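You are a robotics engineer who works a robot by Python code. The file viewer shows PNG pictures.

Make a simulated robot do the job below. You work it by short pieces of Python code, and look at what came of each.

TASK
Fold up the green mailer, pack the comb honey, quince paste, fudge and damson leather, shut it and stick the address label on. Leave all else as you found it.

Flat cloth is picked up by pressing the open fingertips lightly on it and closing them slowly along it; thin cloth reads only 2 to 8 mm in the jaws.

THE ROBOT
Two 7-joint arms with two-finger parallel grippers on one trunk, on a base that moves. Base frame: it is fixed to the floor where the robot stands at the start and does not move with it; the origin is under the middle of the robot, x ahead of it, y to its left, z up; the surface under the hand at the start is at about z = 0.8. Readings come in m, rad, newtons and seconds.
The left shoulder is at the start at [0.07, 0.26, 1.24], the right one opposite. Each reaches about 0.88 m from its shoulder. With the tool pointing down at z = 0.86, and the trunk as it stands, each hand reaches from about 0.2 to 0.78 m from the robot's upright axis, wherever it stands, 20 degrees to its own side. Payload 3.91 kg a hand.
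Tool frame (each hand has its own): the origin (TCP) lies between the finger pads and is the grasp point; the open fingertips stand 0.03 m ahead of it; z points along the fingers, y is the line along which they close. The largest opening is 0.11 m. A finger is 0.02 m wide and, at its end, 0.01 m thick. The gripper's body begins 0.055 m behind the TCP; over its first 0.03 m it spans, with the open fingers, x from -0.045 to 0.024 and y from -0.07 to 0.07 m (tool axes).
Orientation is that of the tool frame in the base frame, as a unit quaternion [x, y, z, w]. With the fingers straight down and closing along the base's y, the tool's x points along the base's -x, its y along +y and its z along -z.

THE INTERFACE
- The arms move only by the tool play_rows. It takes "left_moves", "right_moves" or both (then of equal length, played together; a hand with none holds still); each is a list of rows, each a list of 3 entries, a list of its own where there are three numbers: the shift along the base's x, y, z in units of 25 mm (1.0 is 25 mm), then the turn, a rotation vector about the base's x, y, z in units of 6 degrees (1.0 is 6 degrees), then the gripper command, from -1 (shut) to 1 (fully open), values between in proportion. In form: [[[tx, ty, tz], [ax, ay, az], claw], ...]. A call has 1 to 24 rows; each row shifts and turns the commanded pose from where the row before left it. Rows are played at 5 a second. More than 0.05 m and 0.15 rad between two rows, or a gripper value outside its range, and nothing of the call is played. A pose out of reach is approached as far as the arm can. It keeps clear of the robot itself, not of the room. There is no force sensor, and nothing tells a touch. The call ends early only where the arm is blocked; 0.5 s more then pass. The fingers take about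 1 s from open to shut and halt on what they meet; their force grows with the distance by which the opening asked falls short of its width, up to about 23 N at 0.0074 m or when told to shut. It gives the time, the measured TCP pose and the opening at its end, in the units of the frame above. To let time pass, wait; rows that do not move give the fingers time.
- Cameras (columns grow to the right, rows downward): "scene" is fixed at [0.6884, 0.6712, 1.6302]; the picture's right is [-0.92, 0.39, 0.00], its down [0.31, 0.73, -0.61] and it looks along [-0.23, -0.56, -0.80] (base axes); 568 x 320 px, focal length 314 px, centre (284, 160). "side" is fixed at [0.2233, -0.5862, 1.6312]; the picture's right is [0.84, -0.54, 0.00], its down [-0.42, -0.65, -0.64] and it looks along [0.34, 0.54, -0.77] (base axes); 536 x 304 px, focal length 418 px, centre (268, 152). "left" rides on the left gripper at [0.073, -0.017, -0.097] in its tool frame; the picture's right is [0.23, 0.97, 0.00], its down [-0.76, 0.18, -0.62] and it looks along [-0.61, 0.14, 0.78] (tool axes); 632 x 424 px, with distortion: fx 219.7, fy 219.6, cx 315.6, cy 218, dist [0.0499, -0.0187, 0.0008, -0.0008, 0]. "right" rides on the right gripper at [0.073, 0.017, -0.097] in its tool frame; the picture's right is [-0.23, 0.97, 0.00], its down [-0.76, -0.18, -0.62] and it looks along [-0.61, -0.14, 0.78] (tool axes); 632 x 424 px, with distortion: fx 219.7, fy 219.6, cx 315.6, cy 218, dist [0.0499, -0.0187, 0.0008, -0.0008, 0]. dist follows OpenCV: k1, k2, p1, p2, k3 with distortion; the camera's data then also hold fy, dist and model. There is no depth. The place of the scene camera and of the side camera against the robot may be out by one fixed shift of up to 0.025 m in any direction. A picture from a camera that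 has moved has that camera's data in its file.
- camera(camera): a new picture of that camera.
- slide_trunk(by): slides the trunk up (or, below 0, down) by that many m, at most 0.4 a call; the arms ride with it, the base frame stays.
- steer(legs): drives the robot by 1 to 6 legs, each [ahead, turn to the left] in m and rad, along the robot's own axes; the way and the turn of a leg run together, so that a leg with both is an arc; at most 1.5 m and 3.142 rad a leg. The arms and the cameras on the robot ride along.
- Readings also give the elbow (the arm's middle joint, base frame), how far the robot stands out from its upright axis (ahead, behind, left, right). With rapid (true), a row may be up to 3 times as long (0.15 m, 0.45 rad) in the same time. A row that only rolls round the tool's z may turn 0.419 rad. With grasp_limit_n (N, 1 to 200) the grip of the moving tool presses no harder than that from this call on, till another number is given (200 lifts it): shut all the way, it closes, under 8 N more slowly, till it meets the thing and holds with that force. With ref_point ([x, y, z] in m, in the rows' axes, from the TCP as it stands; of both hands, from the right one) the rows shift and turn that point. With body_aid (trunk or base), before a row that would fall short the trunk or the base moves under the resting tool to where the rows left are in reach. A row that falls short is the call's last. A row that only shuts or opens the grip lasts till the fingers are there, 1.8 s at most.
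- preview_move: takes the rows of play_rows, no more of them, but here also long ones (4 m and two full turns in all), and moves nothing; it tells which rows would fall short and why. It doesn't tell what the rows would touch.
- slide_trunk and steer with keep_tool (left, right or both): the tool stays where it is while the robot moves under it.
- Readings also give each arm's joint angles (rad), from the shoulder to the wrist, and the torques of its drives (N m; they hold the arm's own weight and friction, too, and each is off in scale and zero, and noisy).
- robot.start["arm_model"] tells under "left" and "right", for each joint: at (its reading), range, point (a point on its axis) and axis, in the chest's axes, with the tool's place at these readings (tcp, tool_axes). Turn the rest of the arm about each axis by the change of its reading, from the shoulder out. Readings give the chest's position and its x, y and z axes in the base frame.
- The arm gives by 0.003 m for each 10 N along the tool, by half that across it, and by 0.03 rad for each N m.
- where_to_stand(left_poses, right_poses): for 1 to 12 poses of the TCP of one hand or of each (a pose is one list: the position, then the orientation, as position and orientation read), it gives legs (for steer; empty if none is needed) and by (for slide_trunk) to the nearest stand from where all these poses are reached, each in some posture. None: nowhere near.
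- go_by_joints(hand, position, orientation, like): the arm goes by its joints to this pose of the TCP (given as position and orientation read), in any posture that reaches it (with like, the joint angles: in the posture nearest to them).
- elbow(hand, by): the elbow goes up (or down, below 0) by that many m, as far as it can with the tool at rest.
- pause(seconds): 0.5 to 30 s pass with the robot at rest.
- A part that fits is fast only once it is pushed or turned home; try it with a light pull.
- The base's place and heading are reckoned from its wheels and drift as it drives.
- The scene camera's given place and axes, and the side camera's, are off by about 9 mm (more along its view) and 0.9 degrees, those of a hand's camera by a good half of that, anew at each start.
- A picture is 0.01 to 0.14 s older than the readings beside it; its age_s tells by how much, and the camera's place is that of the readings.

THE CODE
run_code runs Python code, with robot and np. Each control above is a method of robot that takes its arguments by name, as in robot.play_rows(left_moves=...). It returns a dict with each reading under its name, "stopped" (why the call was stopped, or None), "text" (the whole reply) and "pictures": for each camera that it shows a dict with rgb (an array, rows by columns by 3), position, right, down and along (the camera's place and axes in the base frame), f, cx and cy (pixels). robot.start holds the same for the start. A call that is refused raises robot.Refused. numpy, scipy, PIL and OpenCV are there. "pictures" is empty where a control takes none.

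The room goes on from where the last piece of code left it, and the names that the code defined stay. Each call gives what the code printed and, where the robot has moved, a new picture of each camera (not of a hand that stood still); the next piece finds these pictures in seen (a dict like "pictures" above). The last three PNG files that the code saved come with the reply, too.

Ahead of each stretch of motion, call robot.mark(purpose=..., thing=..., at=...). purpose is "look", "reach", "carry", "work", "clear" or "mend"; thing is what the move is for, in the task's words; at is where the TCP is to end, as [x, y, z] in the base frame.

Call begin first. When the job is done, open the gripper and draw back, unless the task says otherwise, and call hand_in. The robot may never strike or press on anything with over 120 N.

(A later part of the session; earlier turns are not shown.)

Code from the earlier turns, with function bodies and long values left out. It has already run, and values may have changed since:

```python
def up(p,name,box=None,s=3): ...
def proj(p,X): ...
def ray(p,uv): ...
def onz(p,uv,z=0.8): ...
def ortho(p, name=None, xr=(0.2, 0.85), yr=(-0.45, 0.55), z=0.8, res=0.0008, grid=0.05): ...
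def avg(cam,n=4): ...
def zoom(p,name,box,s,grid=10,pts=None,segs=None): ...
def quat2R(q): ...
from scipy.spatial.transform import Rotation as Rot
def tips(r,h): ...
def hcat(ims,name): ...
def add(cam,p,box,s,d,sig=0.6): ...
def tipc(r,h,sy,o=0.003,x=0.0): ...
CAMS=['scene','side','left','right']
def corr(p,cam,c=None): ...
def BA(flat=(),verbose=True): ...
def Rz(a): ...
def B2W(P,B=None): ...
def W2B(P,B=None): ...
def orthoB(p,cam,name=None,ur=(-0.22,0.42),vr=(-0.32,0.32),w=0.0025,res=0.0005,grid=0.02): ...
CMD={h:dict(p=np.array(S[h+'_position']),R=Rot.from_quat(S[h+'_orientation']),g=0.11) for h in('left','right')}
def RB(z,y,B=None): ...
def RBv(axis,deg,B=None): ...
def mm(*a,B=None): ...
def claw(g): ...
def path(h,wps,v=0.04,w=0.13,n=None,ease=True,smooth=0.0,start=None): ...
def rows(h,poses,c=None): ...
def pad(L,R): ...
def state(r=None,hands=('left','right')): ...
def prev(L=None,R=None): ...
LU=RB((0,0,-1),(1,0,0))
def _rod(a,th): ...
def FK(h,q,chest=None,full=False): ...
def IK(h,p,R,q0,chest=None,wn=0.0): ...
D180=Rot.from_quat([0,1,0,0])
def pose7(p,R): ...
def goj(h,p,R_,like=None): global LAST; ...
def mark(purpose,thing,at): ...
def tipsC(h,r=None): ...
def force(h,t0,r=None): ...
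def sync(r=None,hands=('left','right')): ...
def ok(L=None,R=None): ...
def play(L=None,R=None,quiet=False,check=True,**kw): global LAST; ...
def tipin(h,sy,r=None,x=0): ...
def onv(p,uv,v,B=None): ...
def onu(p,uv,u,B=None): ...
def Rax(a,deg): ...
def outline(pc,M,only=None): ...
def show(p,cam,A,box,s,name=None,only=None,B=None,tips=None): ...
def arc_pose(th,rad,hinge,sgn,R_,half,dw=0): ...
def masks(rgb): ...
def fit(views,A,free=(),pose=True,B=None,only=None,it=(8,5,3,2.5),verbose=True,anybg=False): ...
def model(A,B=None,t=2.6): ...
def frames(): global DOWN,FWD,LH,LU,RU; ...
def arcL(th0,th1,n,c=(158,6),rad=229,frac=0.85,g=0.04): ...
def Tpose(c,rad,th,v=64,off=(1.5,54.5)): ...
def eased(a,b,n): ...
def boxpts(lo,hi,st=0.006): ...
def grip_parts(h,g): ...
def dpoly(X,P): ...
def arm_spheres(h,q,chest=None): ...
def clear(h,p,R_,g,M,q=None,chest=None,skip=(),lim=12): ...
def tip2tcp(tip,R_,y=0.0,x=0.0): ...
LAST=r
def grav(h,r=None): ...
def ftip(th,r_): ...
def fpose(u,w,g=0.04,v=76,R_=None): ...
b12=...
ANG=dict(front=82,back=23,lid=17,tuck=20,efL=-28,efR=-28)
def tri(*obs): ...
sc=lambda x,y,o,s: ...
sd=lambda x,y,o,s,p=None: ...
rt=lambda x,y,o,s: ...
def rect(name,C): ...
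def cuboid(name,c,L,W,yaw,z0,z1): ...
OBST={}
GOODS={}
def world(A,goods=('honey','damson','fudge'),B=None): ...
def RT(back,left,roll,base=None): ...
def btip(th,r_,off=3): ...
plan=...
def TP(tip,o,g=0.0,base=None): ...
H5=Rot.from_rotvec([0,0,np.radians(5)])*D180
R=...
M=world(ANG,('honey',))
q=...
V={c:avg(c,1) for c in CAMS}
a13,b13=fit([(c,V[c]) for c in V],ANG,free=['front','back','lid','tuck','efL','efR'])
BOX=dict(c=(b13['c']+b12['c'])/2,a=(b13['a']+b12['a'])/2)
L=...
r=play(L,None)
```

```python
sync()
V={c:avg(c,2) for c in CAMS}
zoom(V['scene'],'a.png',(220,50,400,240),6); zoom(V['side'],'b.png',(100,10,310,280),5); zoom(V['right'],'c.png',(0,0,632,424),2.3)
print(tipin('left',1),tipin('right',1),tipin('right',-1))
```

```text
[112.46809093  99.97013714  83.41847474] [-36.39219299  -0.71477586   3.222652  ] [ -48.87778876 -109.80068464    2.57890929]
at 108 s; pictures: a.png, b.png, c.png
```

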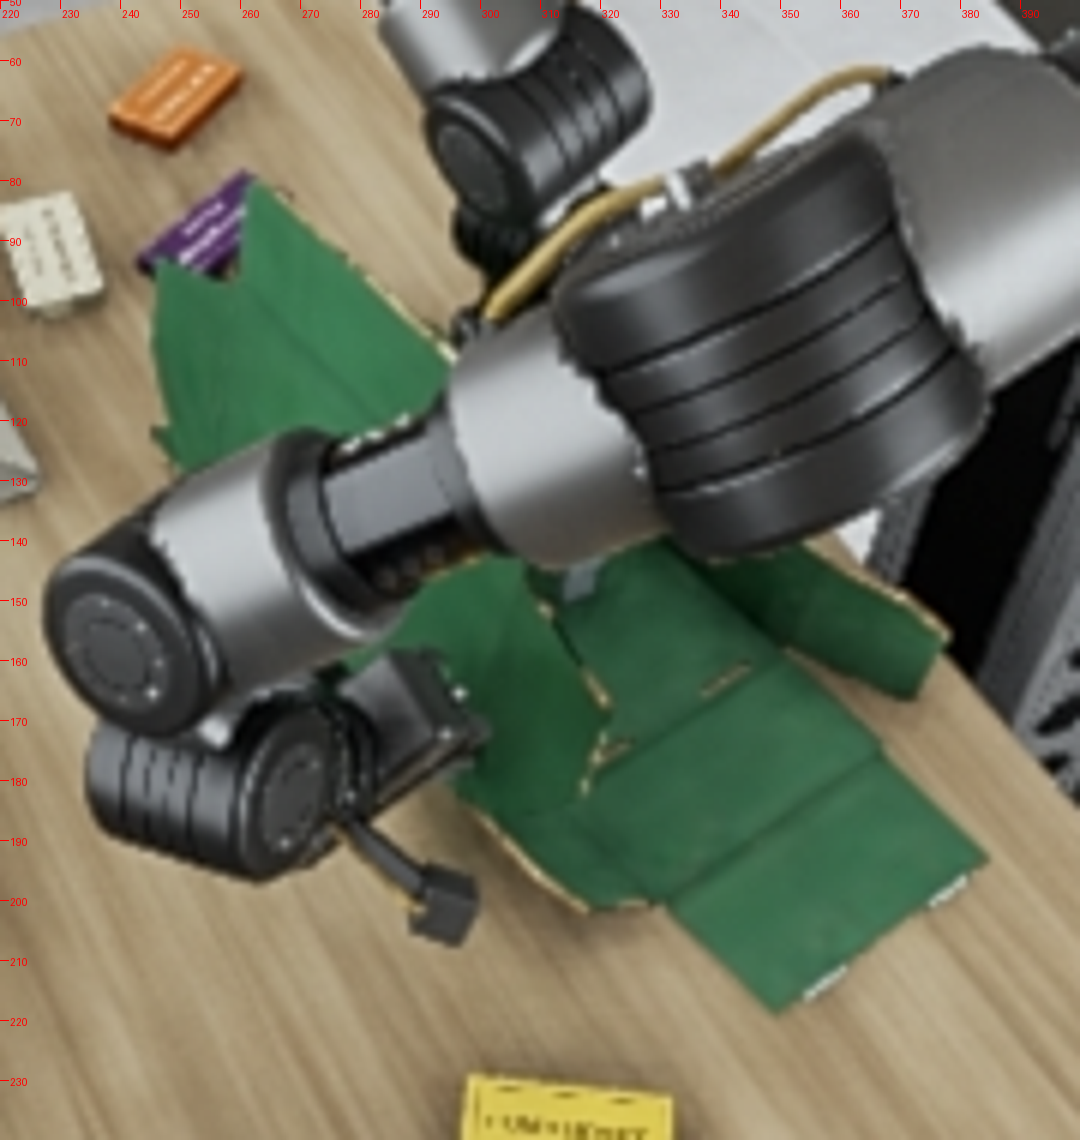

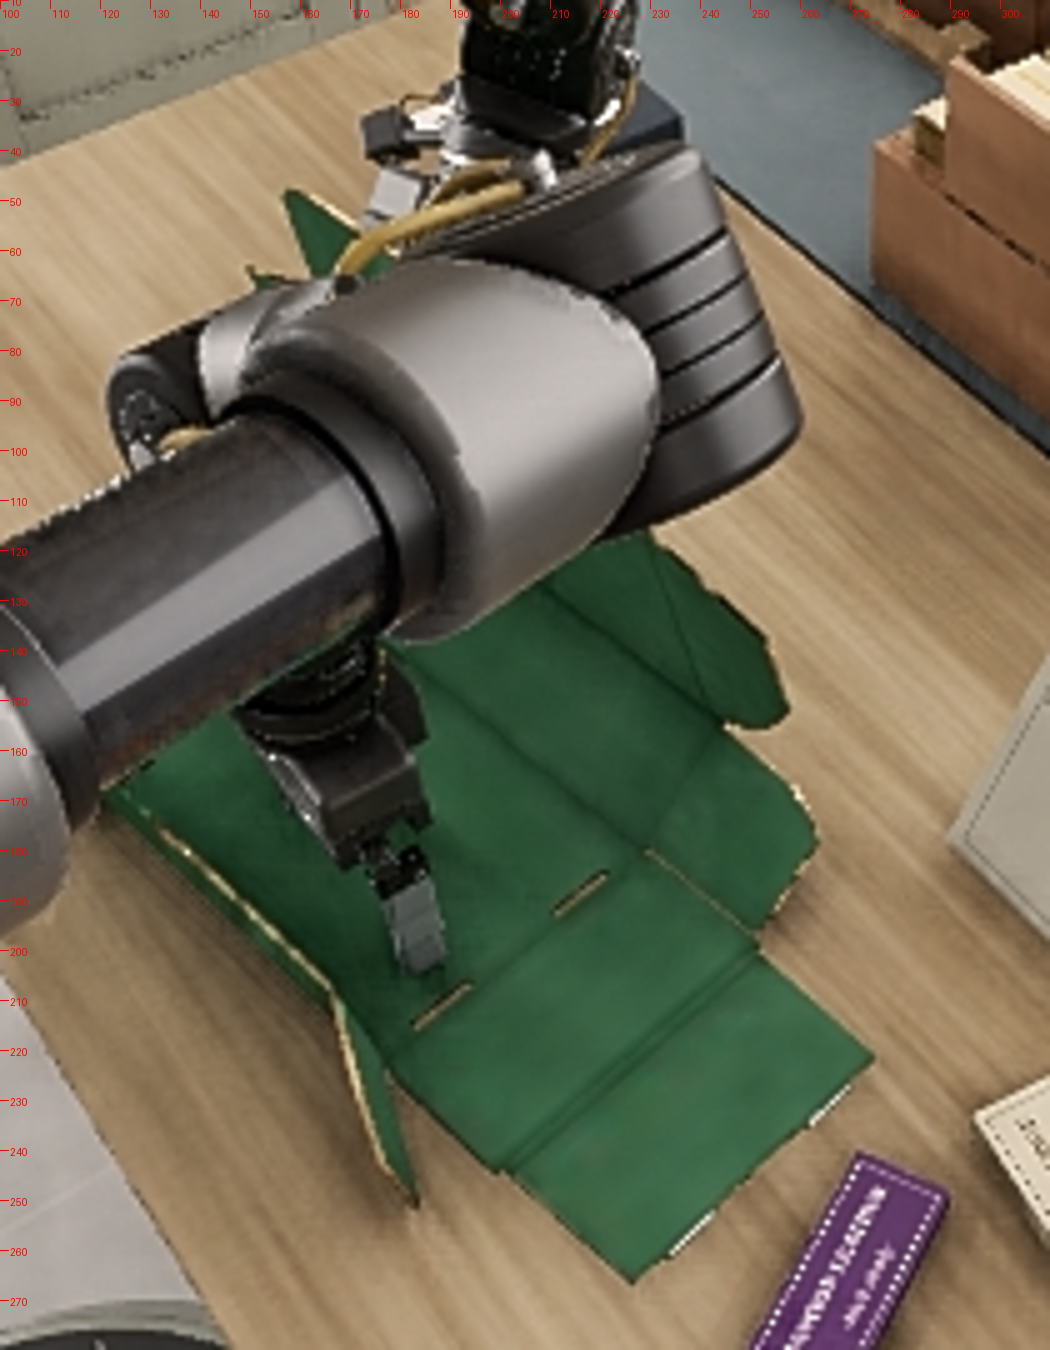

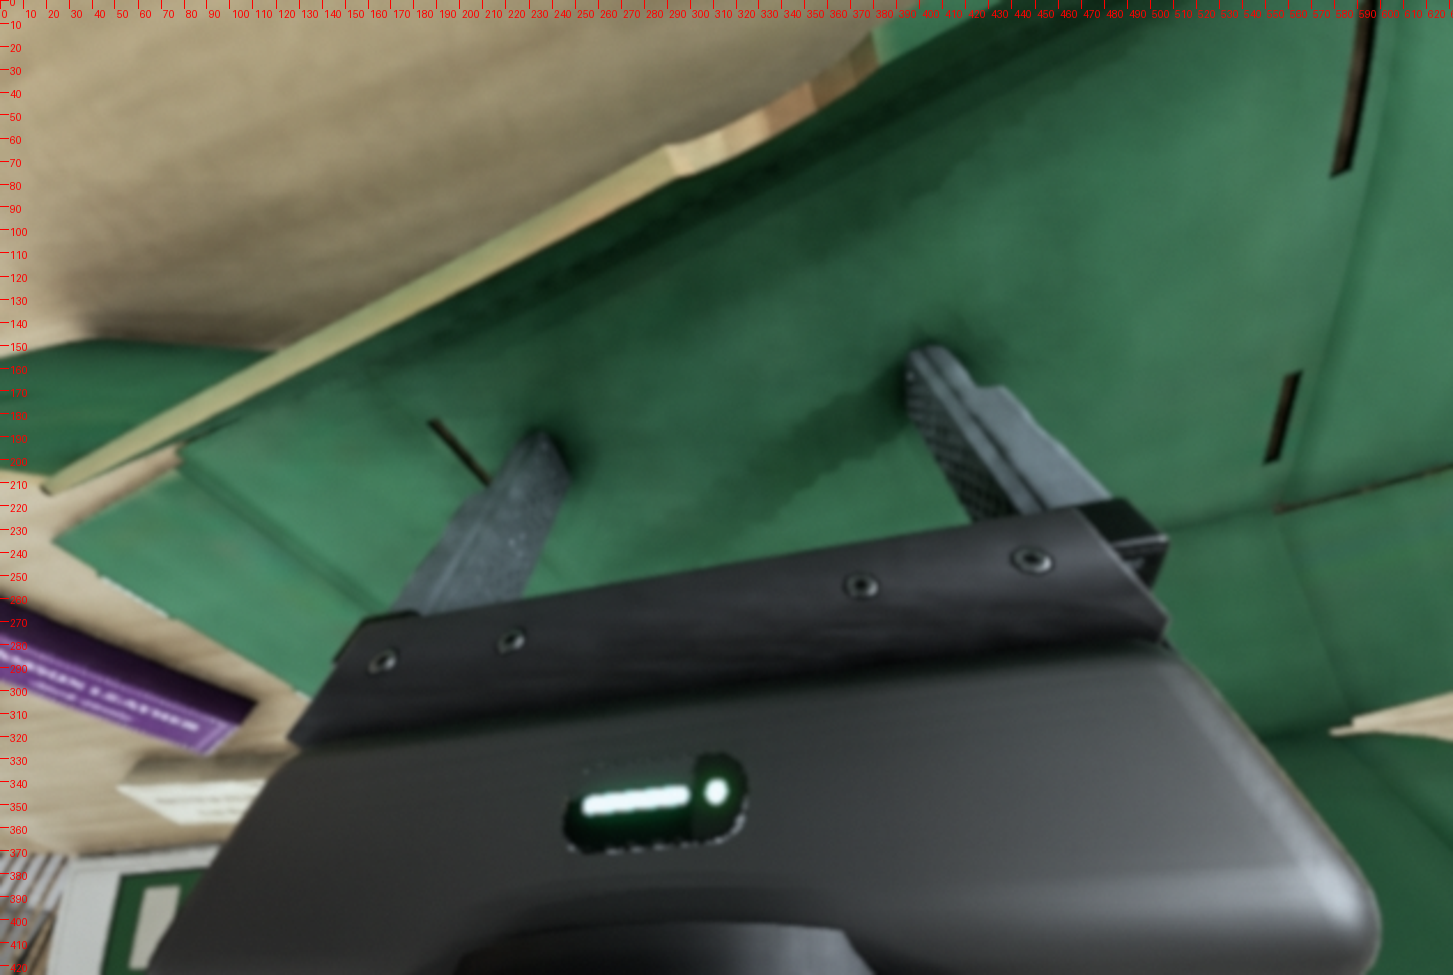

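```python
bg=dict(c=BOX['c']+Rz(BOX['a'])@np.array([0.003,-0.02,0]),a=BOX['a']-np.radians(5))
a14,b14=fit([(c,V[c]) for c in('scene','side')],dict(ANG,back=45,lid=45),free=[],B=bg,only=['iL','iR','oL','oR'],it=(12,8,5,3))
a14,b14=fit([(c,V[c]) for c in('scene','side')],a14,free=['back','lid','tuck','front','efL','efR'],B=b14,it=(12,8,5,3,2.5))
a14['dL']=70
show(V['scene'],'scene',a14,(220,50,400,240),6,'a.png',B=b14); show(V['left'],'left',a14,(0,0,632,300),2.3,'b.png',B=b14,tips='left'); show(V['side'],'side',a14,(100,10,310,280),5,'c.png',B=b14);
```

```text
n [58, 49] rms 0.79 dx [-22.8   0.2   8.5] sd [0.3 0.3 0.1] {'front': 82, 'back': 45, 'lid': 45, 'tuck': 20, 'efL': -28, 'efR': -28} [0.3598 0.0847 0.8   ] 13.89
n [120, 171] rms 1.23 dx [  0.9   0.1  -0.1  -2.1  14.5 -35.1  -5.   -2.4  25.9] sd [0.3 0.3 0.1 0.5 0.6 0.8 0.6 1.9 0.5] {'front': np.float64(77.0), 'back': np.float64(42.9), 'lid': np.float64(59.5), 'tuck': np.float64(-15.1), 'efL': np.float64(-30.4), 'efR': np.float64(-2.1)} [0.3607 0.0851 0.8   ] 13.81
at 108 s; pictures: a.png, b.png, c.png
```

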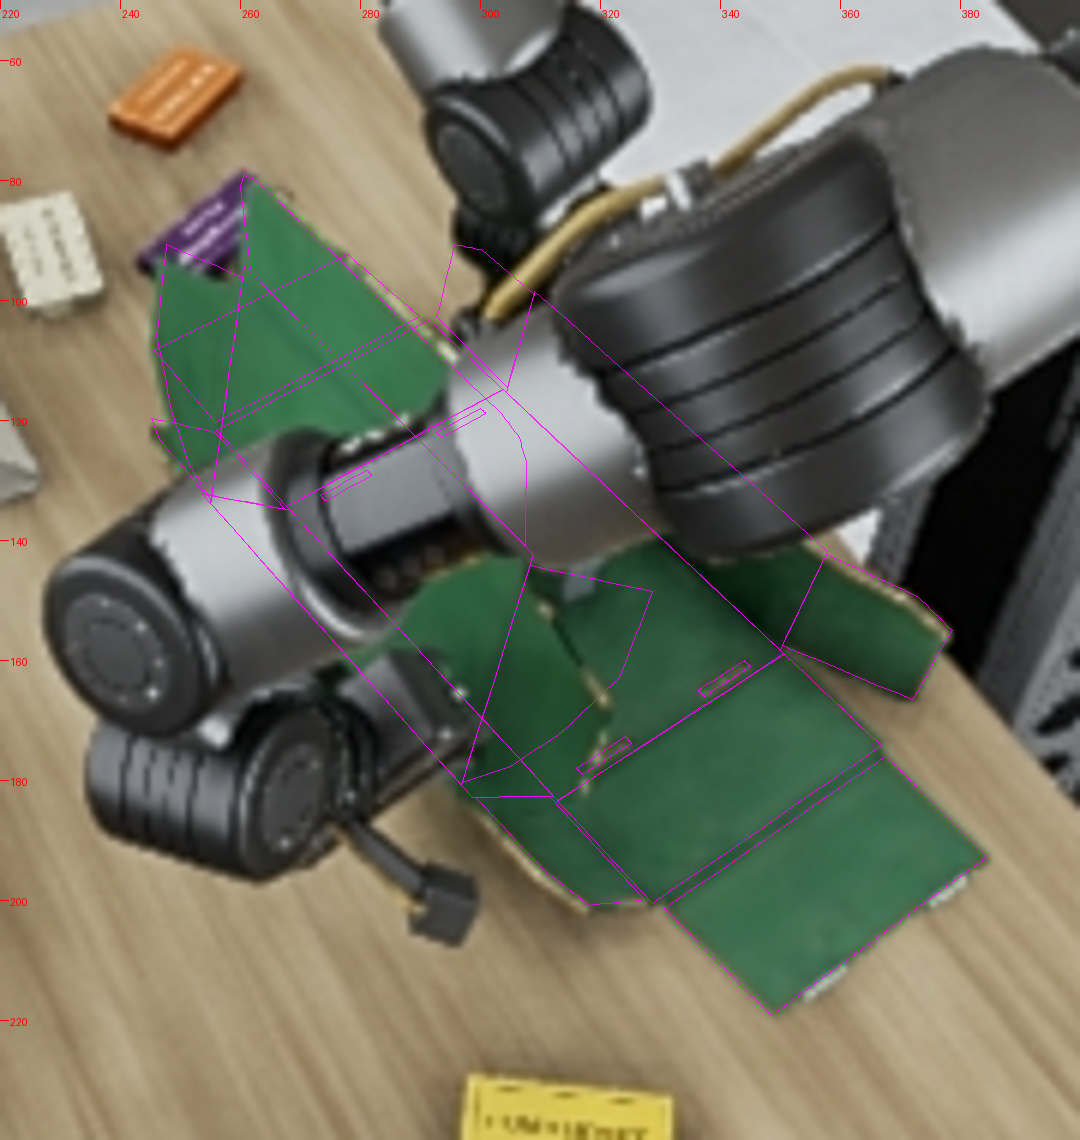

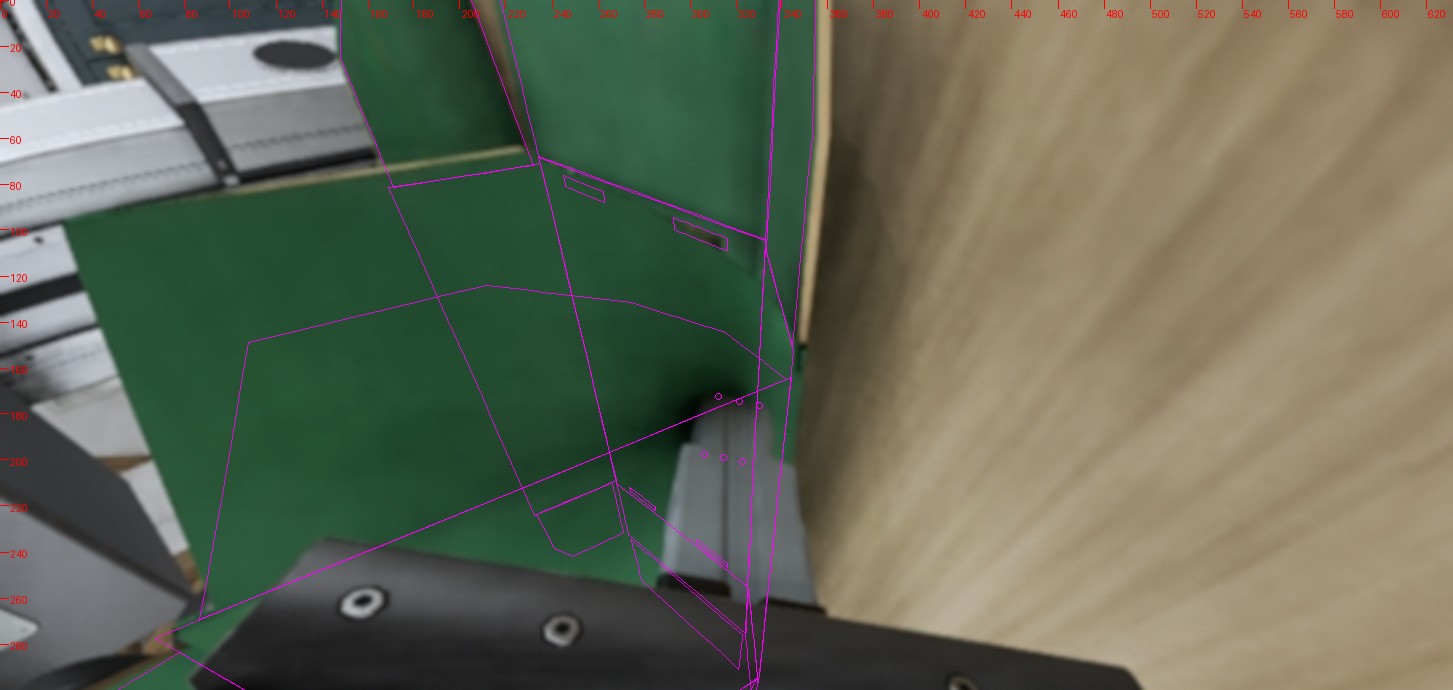

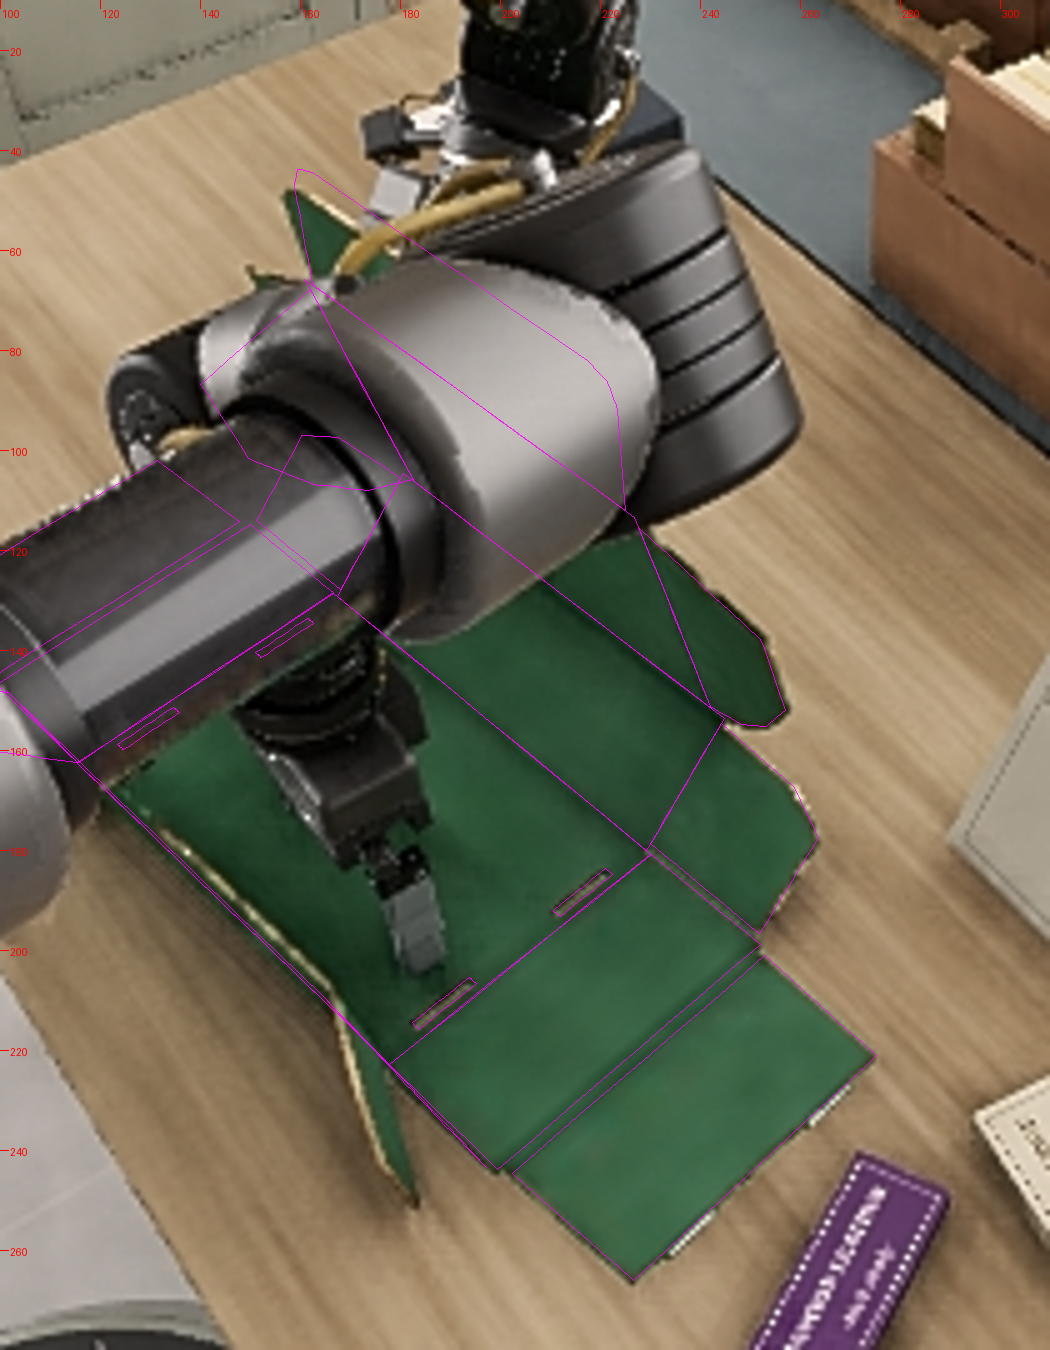

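```python
BOX=b14; frames()
mark('mend','green mailer: hold the base again, raise the back wall',tip2tcp(mm(100,88,62),RT(42,14,0)))
cR=CMD['right']; tipR=cR['p']+cR['R'].apply([0,0,0.0305]); edge=tipR+np.array([-0.009,0,0]); Q=Rot.from_rotvec(cR['R'].apply([0,1,0])*np.radians(-12))
pR=edge+Q.apply(cR['p']-edge); Rt=Q*cR['R']; print(Rt.apply([0,0,1]),W2B(cR['p'])*1000)
R=path('right',[(cR['p']+[0,0,-0.005],cR['R'],0.11),(pR+[0,0,-0.008],Rt,0.11)],v=0.005,w=0.07,n=5)
t0=tipin('left',1); print(t0)
cr=lambda a:np.array([81+77*np.cos(np.radians(a)),0,2.6+77*np.sin(np.radians(a))])
R0=CMD['left']['R']; 
L=[(CMD['left']['p'],R0,0.0)]*2
for a in eased(43,84,9):
    L.append((tip2tcp(mm(*(t0+cr(a)-cr(43))),R0),R0,0.0))
print(t0+cr(84)-cr(43))
r=play(L,R); print(r['right_joint torques'],force('left',np.array(r['left_joint torques'])))
V={c:avg(c,1) for c in CAMS}
a15,b15=fit([(c,V[c]) for c in('scene','side')],dict(ANG,back=80,lid=30,tuck=10,dL=20),free=['back','lid','tuck'],it=(12,8,5,3,2.5))
show(V['scene'],'scene',a15,(220,50,400,240),6,'a.png',B=b15); show(V['left'],'left',a15,(0,0,632,300),2.3,'b.png',B=b15,tips='left');
```

```text
[ 0.21114115  0.02013412 -0.97724819] [-26.17738813 -36.30965943  32.9       ]
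[137.97182501 109.64446792  83.41847474]
[ 89.70628166 109.64446792 107.48278696]
every row is in reach
t 110.3
left B [111.3 114.7 130. ] errB [1.3 0.5 0.8] rot [-0.29 -0.39  0.41] w 0.0 q [ 1.56  0.47 -2.15  1.42 -1.11  0.82  0.99] elb [0.42 0.41 1.27]
right B [-31.6 -35.7  33.6] errB [ 1.  -0.5  7.5] rot [-0.24 -0.14  0.27] w 109.8 q [ 1.37 -0.3  -2.16  1.78 -1.19 -0.49 -2.68] elb [ 0.41 -0.12  1.2 ]
[11.56, -0.58, 1.68, 0.22, 0.69, 0.76, -0.04] (array([0., 0., 0.]), array([0., 0., 0., 0., 0., 0., 0.]))
n [133, 176] rms 0.72 dx [ -3.5  -0.5   0.7 -13.8  21.5  10.1] sd [0.3 0.3 0.1 0.4 0.5 2.9] {'front': 82, 'back': np.float64(66.2), 'lid': np.float64(51.5), 'tuck': np.float64(20.1), 'efL': -28, 'efR': -28, 'dL': 20} [0.3573 0.0838 0.8   ] 14.49
at 110 s; pictures: scene, right, left, side, a.png, b.png
```

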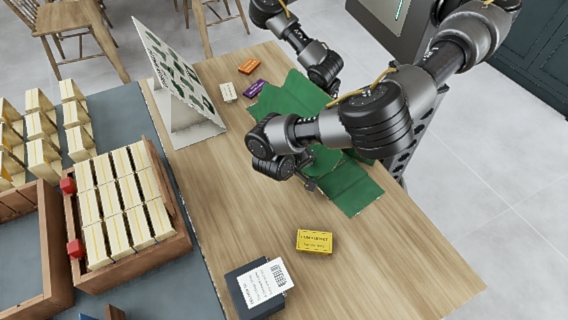

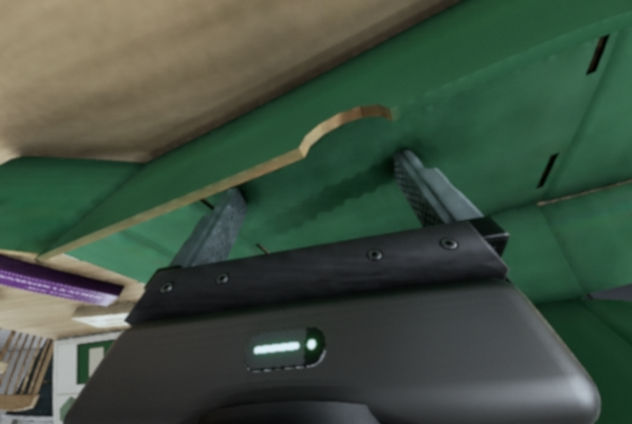

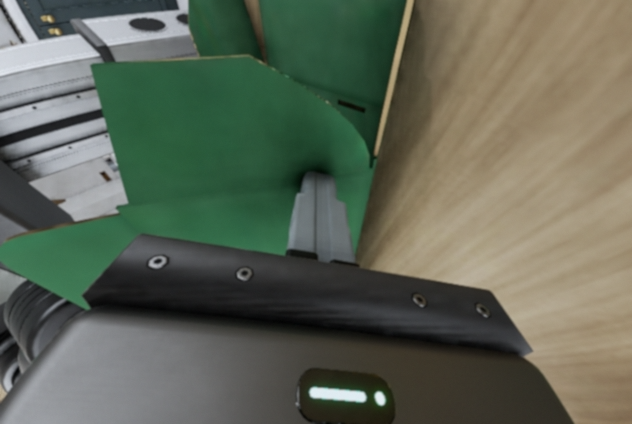

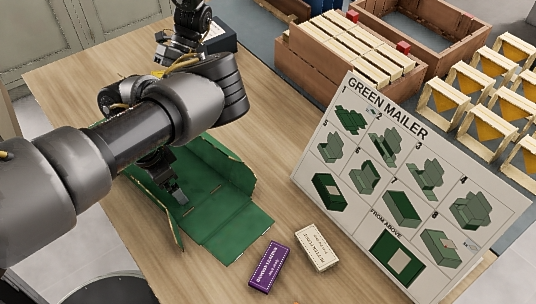

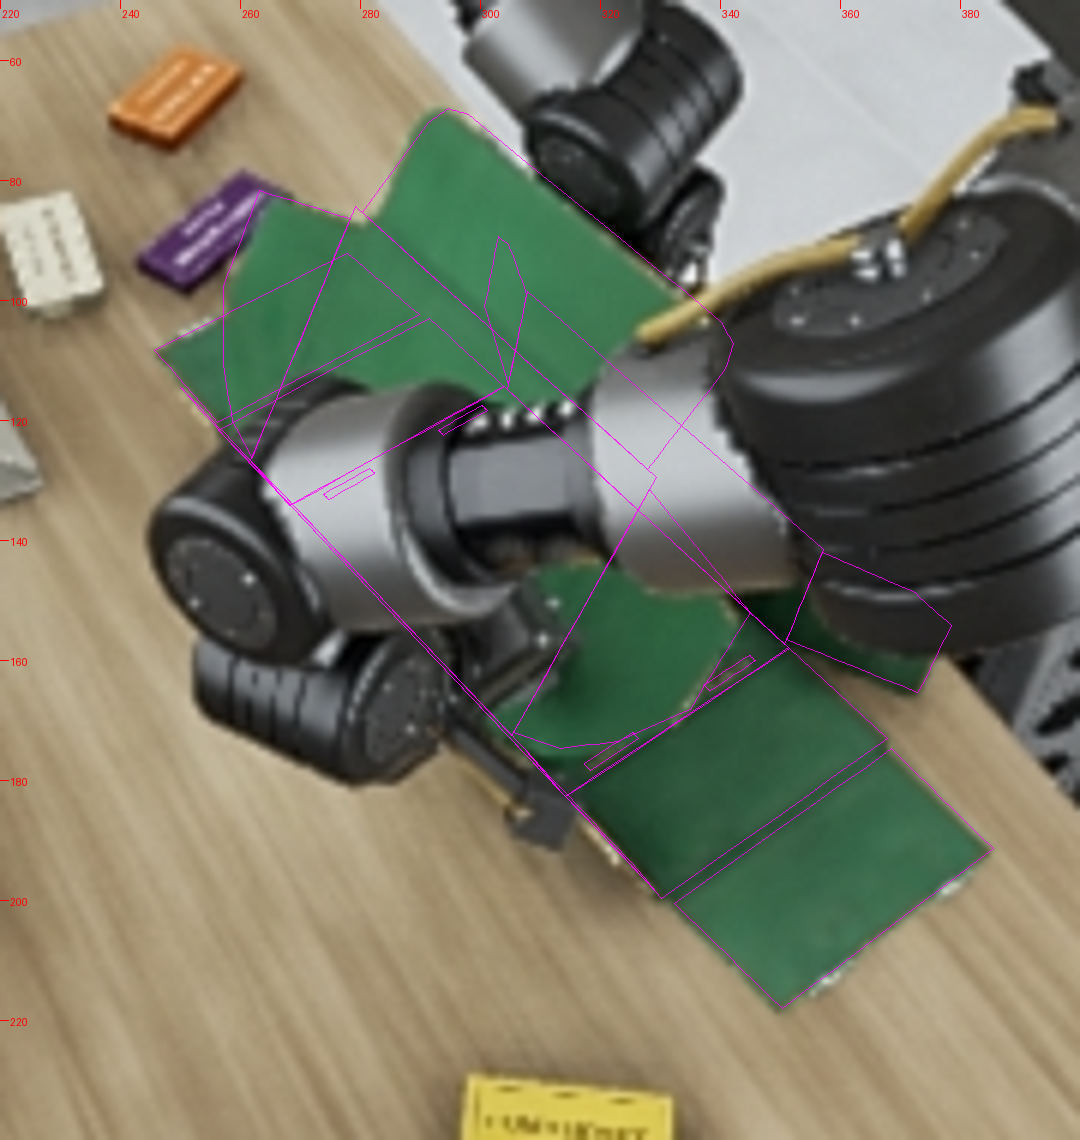

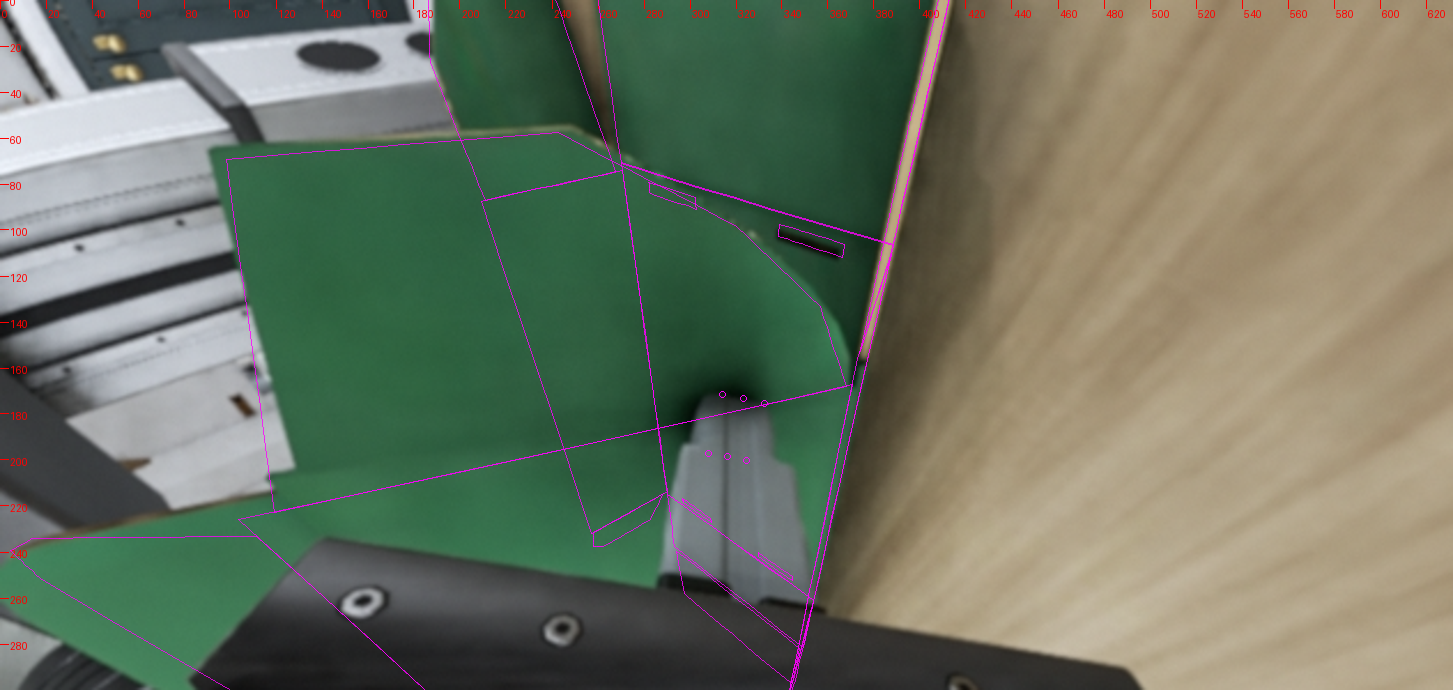

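```python
BOX=b15; frames()
mark('work','green mailer: fold the back wall over',tip2tcp(mm(27,90,45),RT(42,10,0)))
t0=tipin('left',1); print(t0)
L=path('left',[TP((t0[0]-14,t0[1],t0[2]+7),(42,14,0)),TP((t0[0]-29,t0[1]-1,t0[2]+9),(42,13,0)),TP((t0[0]-38,t0[1]-4,t0[2]+2),(42,12,0)),TP((57,92,80),(42,10,0))],v=0.009,smooth=0.7)
print(len(L))
r=play(L,None)
V={c:avg(c,1) for c in CAMS}
a16,b16=fit([(c,V[c]) for c in('scene','side')],dict(ANG,back=108,lid=0,tuck=5,dL=10),free=['back','lid','tuck'],it=(12,8,5,3,2.5))
show(V['scene'],'scene',a16,(220,50,400,240),6,'a.png',B=b16); show(V['left'],'left',a16,(0,0,632,300),2.3,'b.png',B=b16,tips='left'); print(tipin('left',1))
```

```text
[ 96.05929864 109.30298087 108.20444558]
10
every row is in reach
STOPPED stopped in row 10 (left hand): the arm was blocked; the commanded pose is now the measured one
time: 113.2
left_position: [0.4199, 0.2104, 0.9244]
left_orientation: [0.593, 0.721, -0.321, -0.164]
left_gripper_width: 0.0
left_joint angles: [1.522, 0.482, -2.08, 1.513, -1.145, 0.716, 1.192]
left_joint torques: [15.38, -0.59, 5.64, 2.12, -0.4, 0.45, -0.17]
left_elbow: [0.415, 0.4099, 1.2602]
right_position: [0.3381, 0.0406, 0.8345]
right_orientation: [-0.039, 0.993, 0.004, 0.113]
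right_gripper_width: 0.1097
right_joint angles: [1.372, -0.3, -2.164, 1.792, -1.192, -0.504, -2.672]
right_joint torques: [21.23, -1.84, 8.74, -0.41, 0.0, -0.5, -0.02]
right_elbow: [0.413, -0.1212, 1.205]
left joints allow a turn about the tool's z of: [4.363, -1.92]
trunk travel left (down, up): [-0.804, 0.136]
robot x, y, heading: [0.0002, 0.0039, -0.002]
stands out: [0.604, 0.284, 0.494, 0.331]
chest position: [-0.0018, -0.0015, 1.2916]
chest axes: [[1.0, 0.0006, 0.0], [-0.0006, 1.0, 0.0001], [0.0, -0.0001, 1.0]]
stopped in row 10 (left hand): the arm was blocked; the commanded pose is now the measured one
left B [ 92.3 107.  124.4] errB [15.2 11.1 22.4] rot [ 1.72 -0.44 -0.15] w 0.0 q [ 1.52  0.48 -2.08  1.51 -1.14  0.72  1.19] elb [0.42 0.41 1.26]
right B [-29.4 -37.   34.5] errB [ 0.1 -2.6  8.4] rot [-0.51 -0.66  0.59] w 109.7 q [ 1.37 -0.3  -2.16  1.79 -1.19 -0.5  -2.67] elb [ 0.41 -0.12  1.2 ]
Traceback (most recent call last):
  File "code64", line 7, in <module>
    r=play(L,None)
  File "code19", line 20, in play
    print('STOPPED',r['stopped']); print(r['text']); state(r); raise RuntimeError('stopped')
                                                               ^^^^^^^^^^^^^^^^^^^^^^^^^^^^^
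RuntimeError: stopped
at 113 s; pictures: scene, right, left, side
```

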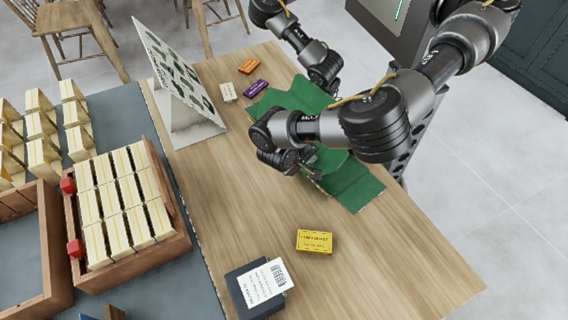

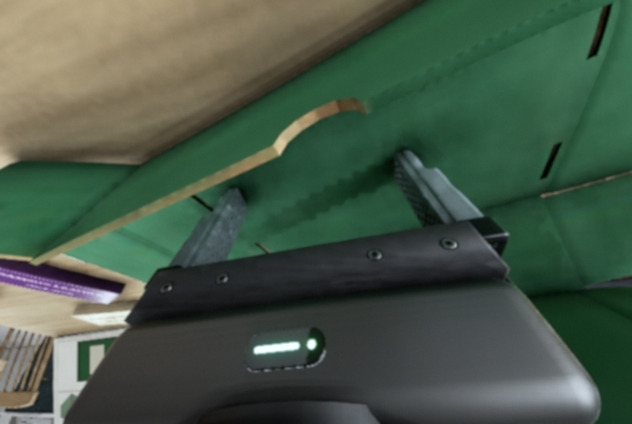

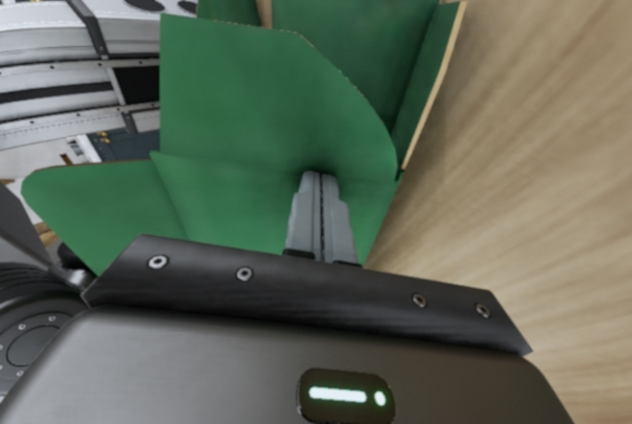

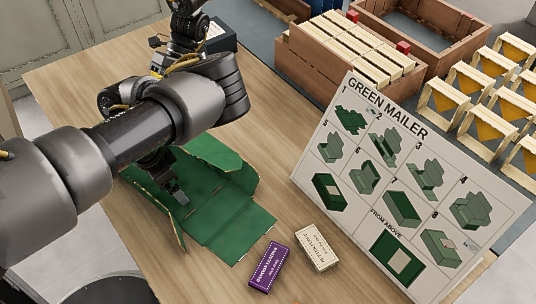

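```python
sync()
V={c:avg(c,2) for c in CAMS}
a16,b16=fit([(c,V[c]) for c in('scene','side')],ANG,only=['iL','iR','oL','oR'],it=(10,8,5,3))
a16,b16=fit([(c,V[c]) for c in('scene','side','left')],dict(ANG,back=70,lid=65,tuck=25,dL=15),free=['back','lid','tuck','dL'],B=b16,it=(12,8,5,3,2.5))
show(V['scene'],'scene',a16,(220,50,400,240),6,'a.png',B=b16); show(V['left'],'left',a16,(0,0,632,424),2.3,'b.png',B=b16,tips='left'); show(V['side'],'side',a16,(80,40,310,280),5,'c.png',B=b16)
BOX=b16; frames(); print(tipin('left',1),tipin('right',1),tipin('right',-1))
print(clear('right',CMD['right']['p'],CMD['right']['R'],0.11,model(a16),LAST['right_joint angles'],lim=25))
print((W2B(model(a16)['tuck'])*1000).round()[[0,3,4,7]])
```

```text
n [68, 49] rms 0.39 dx [-4.6 -4.9  2.1] sd [0.3 0.3 0.1] {'front': 82, 'back': 23, 'lid': 17, 'tuck': 20, 'efL': -28, 'efR': -28} [0.3541 0.0778 0.8   ] 16.54
n [139, 125, 17] rms 0.8 dx [  0.1   0.2   0.1  -9.1  15.  -55.8   0. ] sd [ 0.3  0.3  0.1  0.3  0.8  4.3 35. ] {'front': 82, 'back': np.float64(60.9), 'lid': np.float64(80.0), 'tuck': np.float64(-30.8), 'efL': -28, 'efR': -28, 'dL': np.float64(15.0)} [0.3541 0.0781 0.8   ] 16.64
[ 80.88340148 105.56451646 102.18511065] [-7.96954463 20.88423256  5.21912521] [-31.05045552 -86.36012604   5.31453034]
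[(-10, 'J6', 'tuck'), (0, 'f+', 'base'), (0, 'f-', 'base'), (2, 'f+', 'table'), (2, 'f-', 'table'), (5, 'flange', 'tuck'), (8, 'flange', 'lid'), (16, 'body', 'lid'), (16, 'body', 'front'), (23, 'body', 'tuck')]
[[  -5. -108.  170.]
 [ -29.  -90.  236.]
 [ -29.   90.  236.]
 [  -5.  108.  170.]]
at 113 s; pictures: a.png, b.png, c.png
```

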